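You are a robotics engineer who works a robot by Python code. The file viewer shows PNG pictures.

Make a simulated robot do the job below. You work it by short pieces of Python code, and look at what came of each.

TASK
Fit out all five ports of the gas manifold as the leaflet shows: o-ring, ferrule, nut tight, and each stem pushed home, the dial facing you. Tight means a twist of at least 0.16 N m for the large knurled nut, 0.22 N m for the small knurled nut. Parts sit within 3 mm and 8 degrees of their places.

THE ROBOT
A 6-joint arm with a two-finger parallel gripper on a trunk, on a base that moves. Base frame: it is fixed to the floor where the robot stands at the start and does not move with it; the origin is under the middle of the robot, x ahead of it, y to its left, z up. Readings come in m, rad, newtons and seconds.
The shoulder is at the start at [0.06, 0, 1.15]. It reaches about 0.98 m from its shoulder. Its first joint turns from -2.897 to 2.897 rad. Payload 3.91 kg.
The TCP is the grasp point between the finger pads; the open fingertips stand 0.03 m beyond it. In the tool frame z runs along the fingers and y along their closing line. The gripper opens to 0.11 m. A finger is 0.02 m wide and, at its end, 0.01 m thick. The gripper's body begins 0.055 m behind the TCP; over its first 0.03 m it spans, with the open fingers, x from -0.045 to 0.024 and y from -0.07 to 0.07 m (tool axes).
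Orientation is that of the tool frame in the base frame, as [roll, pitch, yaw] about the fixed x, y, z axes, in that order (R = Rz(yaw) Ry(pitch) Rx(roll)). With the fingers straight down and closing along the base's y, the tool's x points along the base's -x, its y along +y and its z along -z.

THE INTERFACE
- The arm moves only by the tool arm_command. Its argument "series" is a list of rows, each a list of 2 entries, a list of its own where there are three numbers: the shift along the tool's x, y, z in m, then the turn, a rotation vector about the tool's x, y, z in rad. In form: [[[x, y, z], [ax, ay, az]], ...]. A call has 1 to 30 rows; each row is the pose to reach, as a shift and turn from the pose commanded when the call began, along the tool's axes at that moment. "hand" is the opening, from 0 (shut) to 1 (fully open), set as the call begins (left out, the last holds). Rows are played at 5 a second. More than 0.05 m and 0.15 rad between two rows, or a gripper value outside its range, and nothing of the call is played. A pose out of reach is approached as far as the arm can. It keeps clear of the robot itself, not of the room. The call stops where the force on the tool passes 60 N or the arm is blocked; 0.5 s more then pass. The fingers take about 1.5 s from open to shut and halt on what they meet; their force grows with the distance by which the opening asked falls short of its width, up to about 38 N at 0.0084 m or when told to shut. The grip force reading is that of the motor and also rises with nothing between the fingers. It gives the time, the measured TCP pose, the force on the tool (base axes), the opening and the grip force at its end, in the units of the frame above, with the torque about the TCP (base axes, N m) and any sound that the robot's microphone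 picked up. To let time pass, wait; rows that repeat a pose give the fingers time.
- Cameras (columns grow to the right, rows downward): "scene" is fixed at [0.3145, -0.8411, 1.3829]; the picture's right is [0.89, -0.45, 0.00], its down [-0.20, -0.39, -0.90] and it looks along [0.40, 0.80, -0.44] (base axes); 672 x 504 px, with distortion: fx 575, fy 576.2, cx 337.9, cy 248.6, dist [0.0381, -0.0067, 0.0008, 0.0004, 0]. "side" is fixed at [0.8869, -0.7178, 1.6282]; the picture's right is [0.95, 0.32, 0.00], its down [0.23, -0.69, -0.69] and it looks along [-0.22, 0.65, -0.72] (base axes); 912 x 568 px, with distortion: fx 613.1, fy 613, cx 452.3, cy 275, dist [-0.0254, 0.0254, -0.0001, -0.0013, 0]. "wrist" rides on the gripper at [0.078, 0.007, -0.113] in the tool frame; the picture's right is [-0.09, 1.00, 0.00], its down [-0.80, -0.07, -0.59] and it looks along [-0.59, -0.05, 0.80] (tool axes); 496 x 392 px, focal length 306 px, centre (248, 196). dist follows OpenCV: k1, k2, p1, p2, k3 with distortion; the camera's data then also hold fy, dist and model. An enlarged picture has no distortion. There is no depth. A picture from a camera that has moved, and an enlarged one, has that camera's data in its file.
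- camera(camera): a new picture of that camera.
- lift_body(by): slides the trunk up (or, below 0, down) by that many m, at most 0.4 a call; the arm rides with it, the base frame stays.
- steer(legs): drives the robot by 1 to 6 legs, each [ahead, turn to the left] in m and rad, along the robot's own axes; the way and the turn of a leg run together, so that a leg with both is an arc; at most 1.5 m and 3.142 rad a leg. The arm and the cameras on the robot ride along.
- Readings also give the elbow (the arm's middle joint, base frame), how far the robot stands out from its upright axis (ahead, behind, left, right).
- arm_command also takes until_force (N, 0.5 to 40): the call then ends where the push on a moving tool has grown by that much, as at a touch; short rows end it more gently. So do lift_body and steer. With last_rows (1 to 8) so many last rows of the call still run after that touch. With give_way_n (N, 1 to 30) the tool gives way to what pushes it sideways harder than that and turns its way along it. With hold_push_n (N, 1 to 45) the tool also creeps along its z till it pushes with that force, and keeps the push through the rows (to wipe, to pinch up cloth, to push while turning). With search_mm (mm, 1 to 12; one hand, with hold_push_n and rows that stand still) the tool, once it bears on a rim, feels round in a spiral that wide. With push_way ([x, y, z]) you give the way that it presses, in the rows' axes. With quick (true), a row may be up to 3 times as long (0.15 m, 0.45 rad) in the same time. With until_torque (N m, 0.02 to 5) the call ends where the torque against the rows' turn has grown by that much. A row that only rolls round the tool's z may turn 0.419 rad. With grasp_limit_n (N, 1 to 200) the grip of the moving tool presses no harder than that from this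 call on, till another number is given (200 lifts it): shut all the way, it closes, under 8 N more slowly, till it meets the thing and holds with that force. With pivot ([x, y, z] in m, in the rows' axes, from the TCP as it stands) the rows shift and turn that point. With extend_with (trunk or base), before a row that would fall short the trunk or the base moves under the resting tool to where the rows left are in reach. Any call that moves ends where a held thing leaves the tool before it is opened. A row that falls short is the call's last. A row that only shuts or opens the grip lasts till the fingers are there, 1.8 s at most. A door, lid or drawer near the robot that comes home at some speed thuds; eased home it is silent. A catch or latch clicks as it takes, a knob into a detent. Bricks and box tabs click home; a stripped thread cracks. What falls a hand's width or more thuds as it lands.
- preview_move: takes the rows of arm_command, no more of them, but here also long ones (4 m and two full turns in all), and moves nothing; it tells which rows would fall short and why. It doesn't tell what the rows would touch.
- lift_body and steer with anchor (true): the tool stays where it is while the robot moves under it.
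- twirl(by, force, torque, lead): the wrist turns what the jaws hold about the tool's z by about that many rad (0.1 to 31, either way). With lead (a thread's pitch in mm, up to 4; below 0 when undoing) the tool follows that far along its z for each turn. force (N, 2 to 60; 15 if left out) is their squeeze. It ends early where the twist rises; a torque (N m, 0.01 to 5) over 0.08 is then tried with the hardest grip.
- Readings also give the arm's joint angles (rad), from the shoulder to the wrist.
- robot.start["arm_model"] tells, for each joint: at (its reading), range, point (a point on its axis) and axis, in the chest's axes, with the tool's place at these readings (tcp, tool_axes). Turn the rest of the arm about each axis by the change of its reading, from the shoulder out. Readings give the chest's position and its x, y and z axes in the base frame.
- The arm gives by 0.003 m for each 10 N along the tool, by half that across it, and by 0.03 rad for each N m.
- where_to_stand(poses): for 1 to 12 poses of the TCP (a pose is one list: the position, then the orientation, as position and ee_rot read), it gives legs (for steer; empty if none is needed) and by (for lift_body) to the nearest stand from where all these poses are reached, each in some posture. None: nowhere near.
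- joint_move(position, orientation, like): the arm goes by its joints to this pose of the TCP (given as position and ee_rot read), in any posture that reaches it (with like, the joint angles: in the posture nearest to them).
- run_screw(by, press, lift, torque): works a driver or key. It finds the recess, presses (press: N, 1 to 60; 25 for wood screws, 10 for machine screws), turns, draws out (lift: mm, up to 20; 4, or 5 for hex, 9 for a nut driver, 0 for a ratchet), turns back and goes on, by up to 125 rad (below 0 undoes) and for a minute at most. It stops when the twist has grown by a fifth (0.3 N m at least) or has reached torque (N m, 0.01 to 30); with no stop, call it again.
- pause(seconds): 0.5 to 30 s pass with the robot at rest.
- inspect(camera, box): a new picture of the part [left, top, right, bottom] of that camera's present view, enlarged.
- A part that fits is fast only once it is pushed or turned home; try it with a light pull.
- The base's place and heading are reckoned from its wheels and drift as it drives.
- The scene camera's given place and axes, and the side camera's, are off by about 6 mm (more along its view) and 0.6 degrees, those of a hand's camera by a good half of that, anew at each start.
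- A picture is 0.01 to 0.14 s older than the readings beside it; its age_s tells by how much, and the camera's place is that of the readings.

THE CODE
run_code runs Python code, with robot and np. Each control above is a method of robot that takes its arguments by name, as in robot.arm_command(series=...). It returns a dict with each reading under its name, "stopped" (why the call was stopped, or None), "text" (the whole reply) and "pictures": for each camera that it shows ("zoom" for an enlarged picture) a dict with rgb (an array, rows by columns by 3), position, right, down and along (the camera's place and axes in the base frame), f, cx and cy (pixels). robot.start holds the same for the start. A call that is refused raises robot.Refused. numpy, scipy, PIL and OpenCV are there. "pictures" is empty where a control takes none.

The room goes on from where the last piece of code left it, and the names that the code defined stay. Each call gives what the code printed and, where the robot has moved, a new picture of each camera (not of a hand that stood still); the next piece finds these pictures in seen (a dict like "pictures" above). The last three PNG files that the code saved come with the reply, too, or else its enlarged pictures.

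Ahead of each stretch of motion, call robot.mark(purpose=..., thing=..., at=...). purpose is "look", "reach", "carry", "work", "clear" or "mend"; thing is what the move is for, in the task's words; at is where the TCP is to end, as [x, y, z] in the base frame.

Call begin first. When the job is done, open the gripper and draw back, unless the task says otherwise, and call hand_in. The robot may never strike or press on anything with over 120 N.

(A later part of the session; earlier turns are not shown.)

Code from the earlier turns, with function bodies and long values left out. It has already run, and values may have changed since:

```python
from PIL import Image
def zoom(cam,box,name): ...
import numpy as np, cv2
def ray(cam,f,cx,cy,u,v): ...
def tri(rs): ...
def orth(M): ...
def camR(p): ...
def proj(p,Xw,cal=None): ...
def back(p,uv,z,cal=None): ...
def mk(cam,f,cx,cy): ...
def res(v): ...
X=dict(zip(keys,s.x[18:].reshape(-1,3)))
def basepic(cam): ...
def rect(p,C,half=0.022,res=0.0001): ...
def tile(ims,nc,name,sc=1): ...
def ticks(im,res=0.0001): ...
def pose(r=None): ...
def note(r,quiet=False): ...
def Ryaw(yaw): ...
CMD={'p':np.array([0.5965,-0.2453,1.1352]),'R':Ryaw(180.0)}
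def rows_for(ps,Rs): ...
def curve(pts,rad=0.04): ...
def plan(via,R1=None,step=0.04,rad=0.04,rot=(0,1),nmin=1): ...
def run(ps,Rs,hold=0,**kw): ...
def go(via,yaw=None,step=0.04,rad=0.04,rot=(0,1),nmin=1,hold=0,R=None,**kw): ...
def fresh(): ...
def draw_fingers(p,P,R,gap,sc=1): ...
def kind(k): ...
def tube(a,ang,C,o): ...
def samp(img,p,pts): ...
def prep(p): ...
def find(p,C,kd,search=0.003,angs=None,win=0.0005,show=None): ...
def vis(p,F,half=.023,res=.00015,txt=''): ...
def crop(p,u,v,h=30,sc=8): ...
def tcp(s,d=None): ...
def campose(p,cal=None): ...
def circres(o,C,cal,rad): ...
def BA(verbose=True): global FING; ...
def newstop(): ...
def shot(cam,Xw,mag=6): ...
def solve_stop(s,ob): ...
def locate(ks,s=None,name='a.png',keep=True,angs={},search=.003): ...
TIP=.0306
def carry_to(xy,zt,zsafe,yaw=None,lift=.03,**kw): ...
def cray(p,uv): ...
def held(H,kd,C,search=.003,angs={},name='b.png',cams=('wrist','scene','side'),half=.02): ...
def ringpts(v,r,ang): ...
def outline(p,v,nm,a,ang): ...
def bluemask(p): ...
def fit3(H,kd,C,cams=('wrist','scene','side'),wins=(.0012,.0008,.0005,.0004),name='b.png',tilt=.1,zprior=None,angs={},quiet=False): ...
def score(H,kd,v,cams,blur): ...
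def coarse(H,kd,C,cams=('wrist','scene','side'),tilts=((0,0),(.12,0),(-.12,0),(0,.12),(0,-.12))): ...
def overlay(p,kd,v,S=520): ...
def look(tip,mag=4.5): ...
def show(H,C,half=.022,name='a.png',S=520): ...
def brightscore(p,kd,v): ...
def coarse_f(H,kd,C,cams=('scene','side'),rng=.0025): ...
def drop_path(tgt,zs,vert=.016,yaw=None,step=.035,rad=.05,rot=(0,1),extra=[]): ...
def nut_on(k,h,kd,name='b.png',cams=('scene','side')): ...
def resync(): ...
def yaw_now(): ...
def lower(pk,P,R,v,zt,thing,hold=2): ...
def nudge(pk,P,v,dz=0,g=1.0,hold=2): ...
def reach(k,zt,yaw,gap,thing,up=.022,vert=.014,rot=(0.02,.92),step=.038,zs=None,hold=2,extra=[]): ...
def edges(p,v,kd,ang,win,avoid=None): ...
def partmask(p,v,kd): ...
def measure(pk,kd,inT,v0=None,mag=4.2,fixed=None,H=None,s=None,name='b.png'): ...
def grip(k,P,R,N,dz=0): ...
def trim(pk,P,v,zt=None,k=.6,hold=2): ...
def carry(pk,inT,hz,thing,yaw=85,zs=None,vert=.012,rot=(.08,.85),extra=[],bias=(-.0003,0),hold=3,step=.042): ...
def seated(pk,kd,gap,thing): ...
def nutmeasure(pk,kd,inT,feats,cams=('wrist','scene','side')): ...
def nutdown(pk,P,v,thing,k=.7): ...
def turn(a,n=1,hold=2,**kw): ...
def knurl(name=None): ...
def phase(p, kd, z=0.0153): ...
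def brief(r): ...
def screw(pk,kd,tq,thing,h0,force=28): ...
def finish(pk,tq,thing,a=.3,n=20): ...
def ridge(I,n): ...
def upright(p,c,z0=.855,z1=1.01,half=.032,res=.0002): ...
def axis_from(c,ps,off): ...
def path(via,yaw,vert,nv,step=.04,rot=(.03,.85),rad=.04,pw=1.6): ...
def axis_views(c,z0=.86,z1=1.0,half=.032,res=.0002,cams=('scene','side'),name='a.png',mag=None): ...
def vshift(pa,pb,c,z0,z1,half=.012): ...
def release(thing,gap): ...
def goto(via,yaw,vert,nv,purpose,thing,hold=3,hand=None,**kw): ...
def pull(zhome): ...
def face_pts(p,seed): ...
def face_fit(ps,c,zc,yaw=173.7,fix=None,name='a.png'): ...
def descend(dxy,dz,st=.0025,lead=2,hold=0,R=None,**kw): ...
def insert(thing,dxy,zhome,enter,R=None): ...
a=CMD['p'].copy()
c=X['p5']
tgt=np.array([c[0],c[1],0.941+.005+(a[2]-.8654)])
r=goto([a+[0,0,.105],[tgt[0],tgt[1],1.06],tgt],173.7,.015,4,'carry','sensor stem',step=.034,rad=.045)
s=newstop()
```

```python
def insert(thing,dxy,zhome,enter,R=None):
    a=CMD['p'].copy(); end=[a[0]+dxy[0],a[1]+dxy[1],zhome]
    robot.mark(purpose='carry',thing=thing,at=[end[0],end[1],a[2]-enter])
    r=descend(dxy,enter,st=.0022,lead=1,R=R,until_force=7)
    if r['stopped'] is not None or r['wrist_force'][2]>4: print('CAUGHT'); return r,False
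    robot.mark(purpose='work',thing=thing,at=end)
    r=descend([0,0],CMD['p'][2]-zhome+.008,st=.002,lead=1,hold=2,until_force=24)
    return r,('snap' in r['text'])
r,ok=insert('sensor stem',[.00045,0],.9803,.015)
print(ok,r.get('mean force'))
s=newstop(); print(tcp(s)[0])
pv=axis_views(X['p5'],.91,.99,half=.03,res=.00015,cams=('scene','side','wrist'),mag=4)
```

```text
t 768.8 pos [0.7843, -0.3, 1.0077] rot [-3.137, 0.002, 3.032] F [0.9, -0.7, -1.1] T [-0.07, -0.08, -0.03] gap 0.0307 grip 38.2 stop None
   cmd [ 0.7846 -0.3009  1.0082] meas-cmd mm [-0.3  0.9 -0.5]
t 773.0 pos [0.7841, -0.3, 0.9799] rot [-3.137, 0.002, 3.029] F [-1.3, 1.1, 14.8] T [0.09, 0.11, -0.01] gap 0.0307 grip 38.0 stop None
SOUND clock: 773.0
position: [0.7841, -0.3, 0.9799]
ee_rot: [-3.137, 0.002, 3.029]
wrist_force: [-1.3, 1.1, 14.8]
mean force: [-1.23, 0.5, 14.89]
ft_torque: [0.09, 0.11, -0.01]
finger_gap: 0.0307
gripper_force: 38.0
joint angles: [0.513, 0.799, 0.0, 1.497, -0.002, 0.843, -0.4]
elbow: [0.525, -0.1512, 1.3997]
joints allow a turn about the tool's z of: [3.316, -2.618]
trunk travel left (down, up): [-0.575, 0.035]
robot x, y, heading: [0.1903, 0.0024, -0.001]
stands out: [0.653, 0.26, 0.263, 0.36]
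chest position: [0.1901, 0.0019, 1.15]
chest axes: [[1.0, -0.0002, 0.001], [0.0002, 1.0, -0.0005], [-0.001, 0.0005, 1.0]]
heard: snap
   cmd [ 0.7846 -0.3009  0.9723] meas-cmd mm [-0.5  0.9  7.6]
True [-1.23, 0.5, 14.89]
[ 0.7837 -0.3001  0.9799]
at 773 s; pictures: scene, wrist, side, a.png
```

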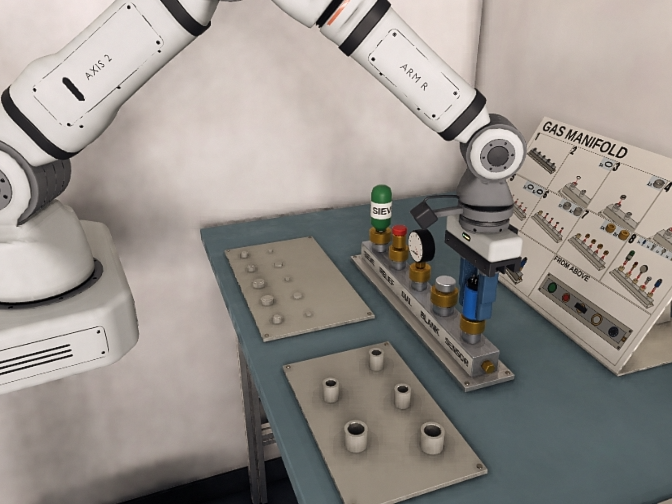

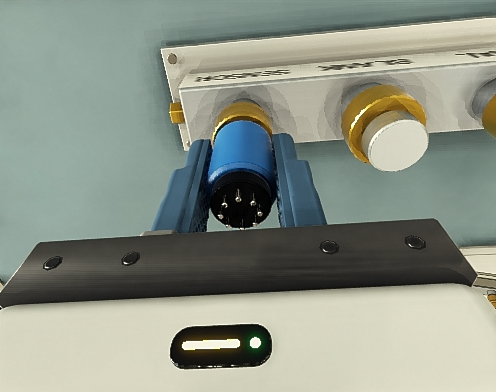

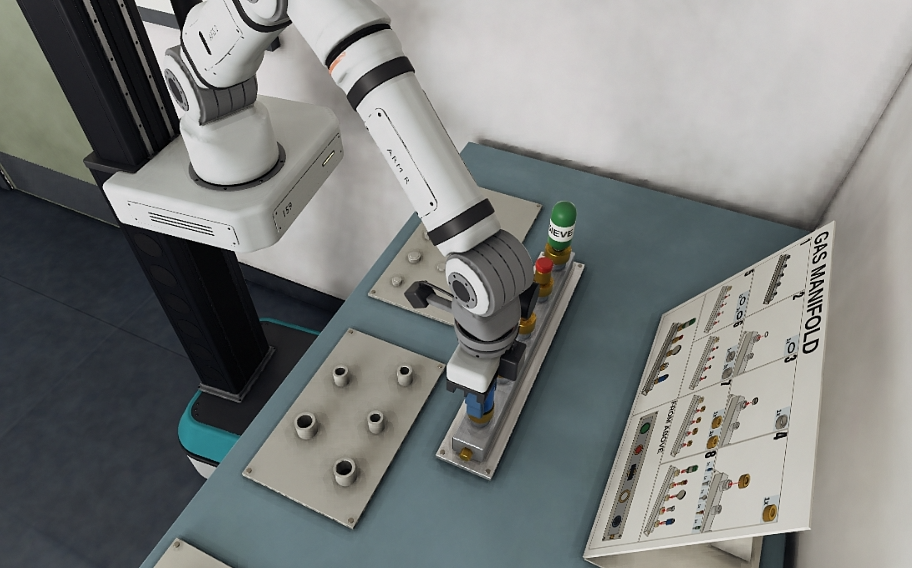

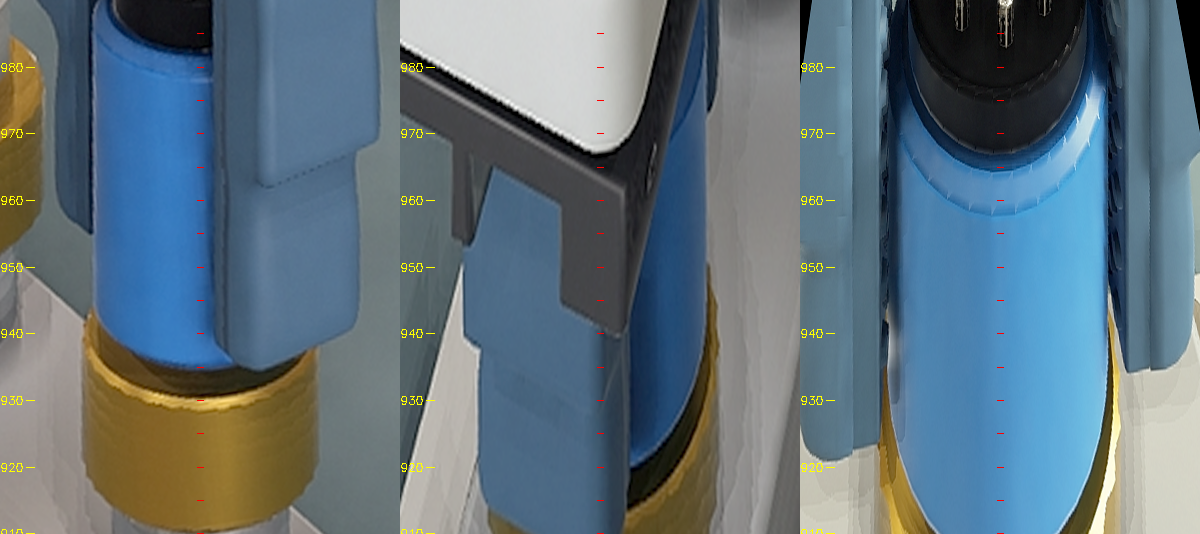

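```python
r=pull(.9801)
assert r['mean force'][2]<-2.5
r=release('sensor stem',.046)
a=CMD['p'].copy(); tgt=np.array([.67,-.24,1.12])
robot.mark(purpose='clear',thing='sensor stem',at=tgt.tolist())
r=go([a+[-.003,0,.085],tgt],step=.035,rad=.04,hand=.07/.11,hold=1)
s=newstop()
ims=[]
for k in ['p1','p2','p3','p4','p5']:
    p=shot('scene',np.r_[X[k][:2],.97],4.5); ims.append(upright(p,X[k][:2],.905,1.04,.032,.00022))
tile(ims,5,'a.png')
```

```text
t 774.3 pos [0.7845, -0.3001, 0.9799] rot [-3.141, -0.002, 3.031] F [-0.5, 0.7, -7.7] T [0.0, 0.05, 0.01] gap 0.0307 grip 37.8 stop None
   cmd [ 0.7846 -0.3009  0.9823] meas-cmd mm [-0.1  0.8 -2.4]
pull [-0.89, -0.25, -6.32] z 0.9795738371368897
t 775.8 pos [0.7845, -0.3, 0.9798] rot [-3.14, 0.0, 3.031] F [-0.3, -0.3, 0.4] T [0.02, 0.01, -0.02] gap 0.0461 grip 0.1 stop None
   cmd [ 0.7846 -0.3009  0.9823] meas-cmd mm [-0.1  0.9 -2.5]
t 777.9 pos [0.6691, -0.2387, 1.1195] rot [-3.138, 0.004, 3.033] F [0.2, 0.7, -0.3] T [0.03, 0.02, -0.02] gap 0.0703 grip 0.1 stop None
   cmd [ 0.67 -0.24  1.12] meas-cmd mm [-0.9  1.3 -0.5]
at 778 s; pictures: scene, wrist, side, a.png
```

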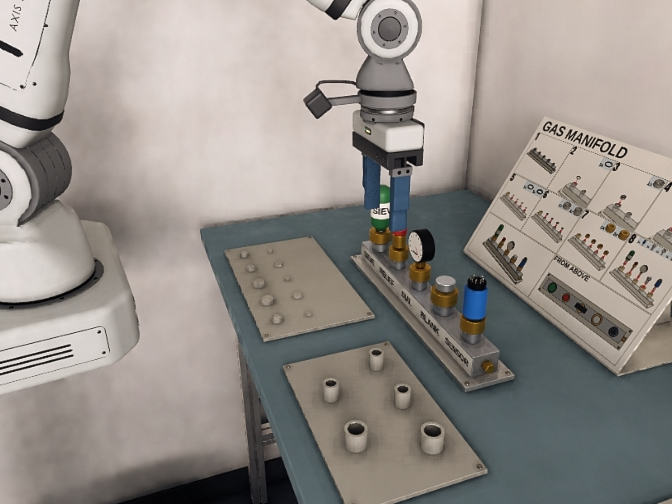

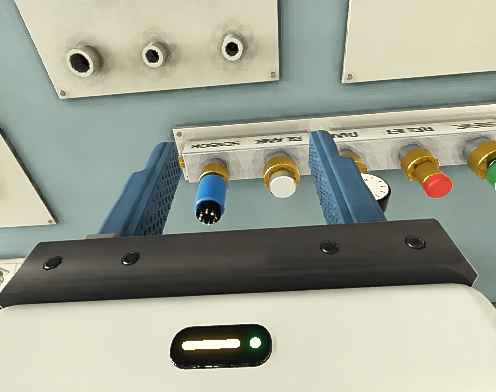

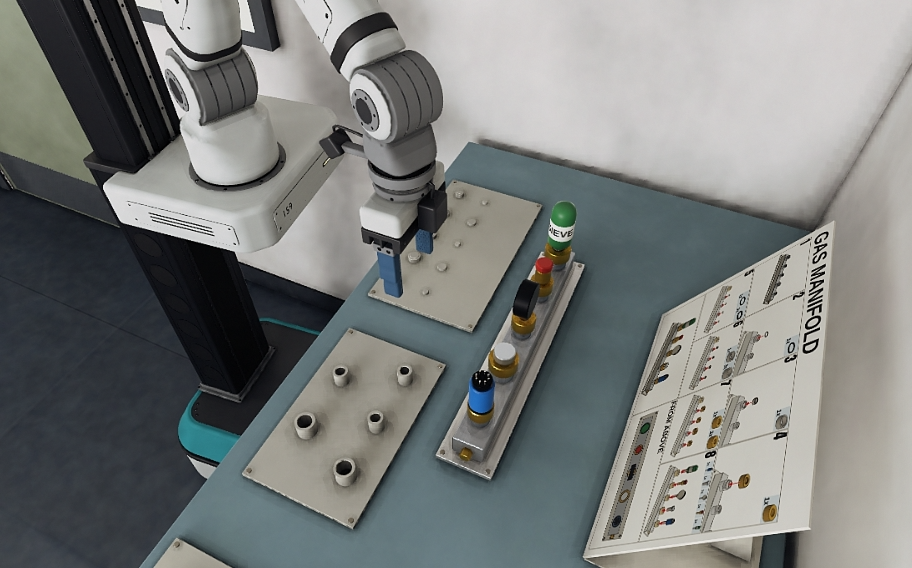

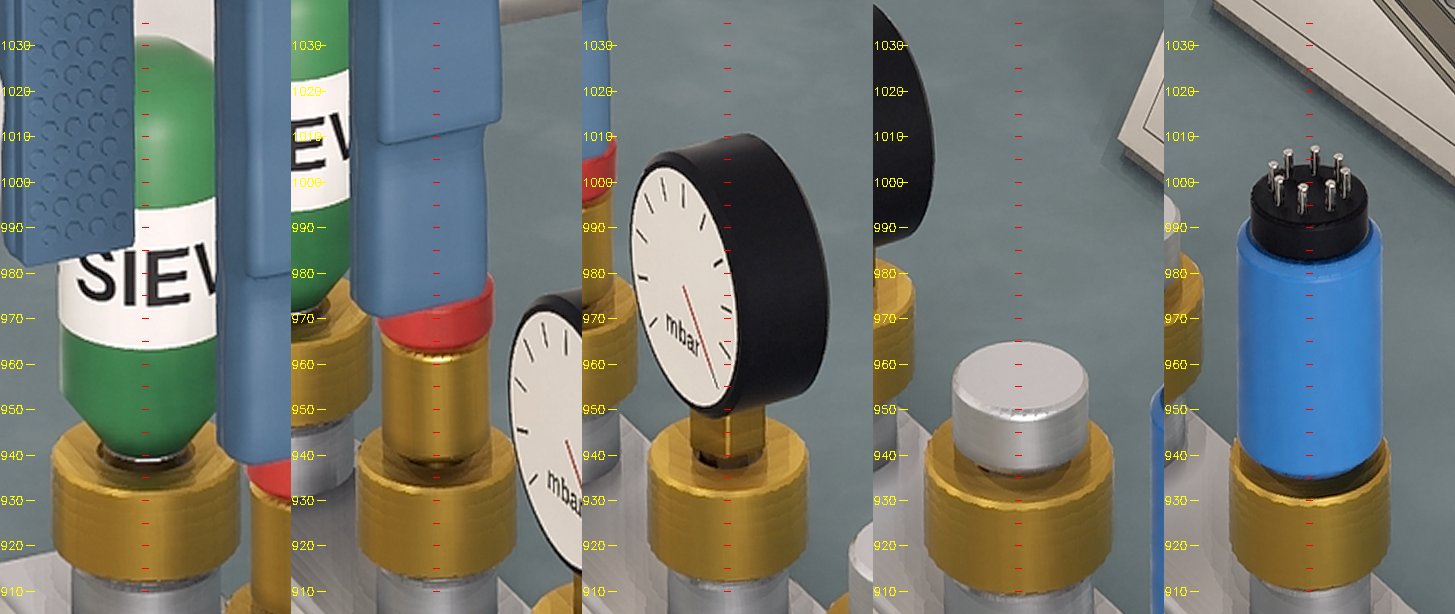

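```python
pc=shot('scene',np.r_[X['p3'][:2],.975],6)
q=face_fit([pc],X['p3'],.979)
b=robot.inspect(camera='scene',box=[340,170,560,400])['pictures']['zoom']['rgb']
c=robot.inspect(camera='side',box=[420,180,720,490])['pictures']['zoom']['rgb']
Image.fromarray(b).save('b.png'); Image.fromarray(c).save('c.png')
```

```text
face centre [ 0.7907 -0.1404  0.9798] yaw 173.4 r 0.0239 med res 0.29
at 778 s; pictures: a.png, b.png, c.png
```

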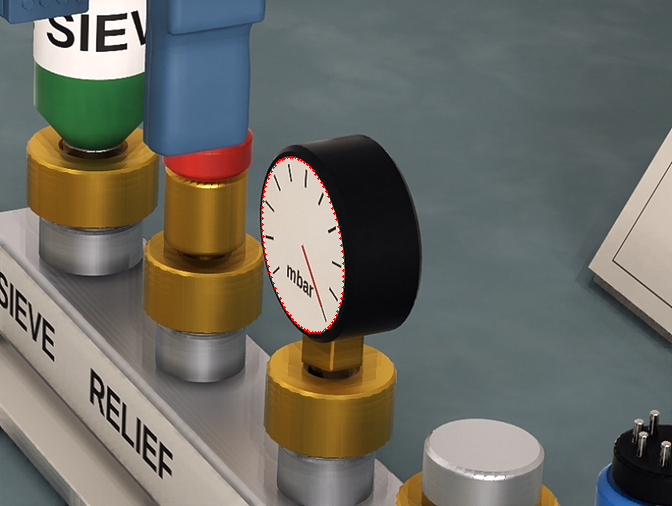

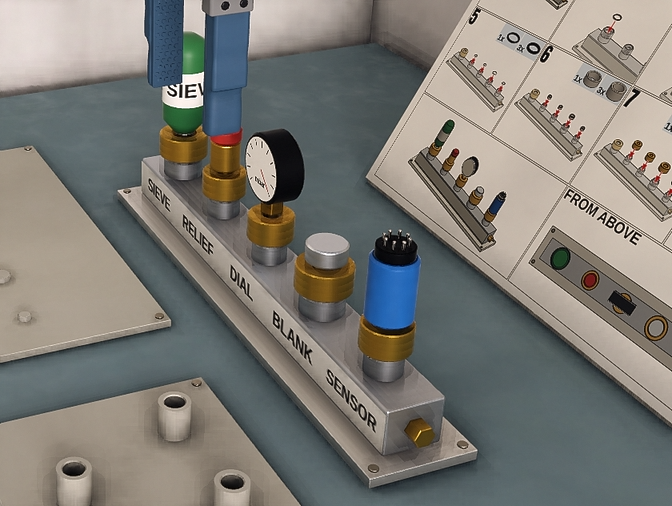

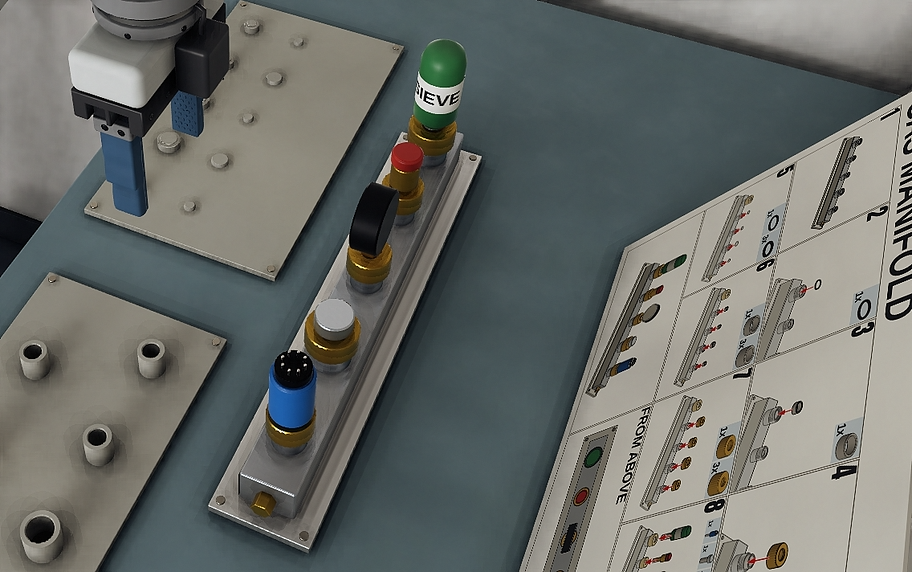

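Request:
hand_in()

```text
Handed in.
```

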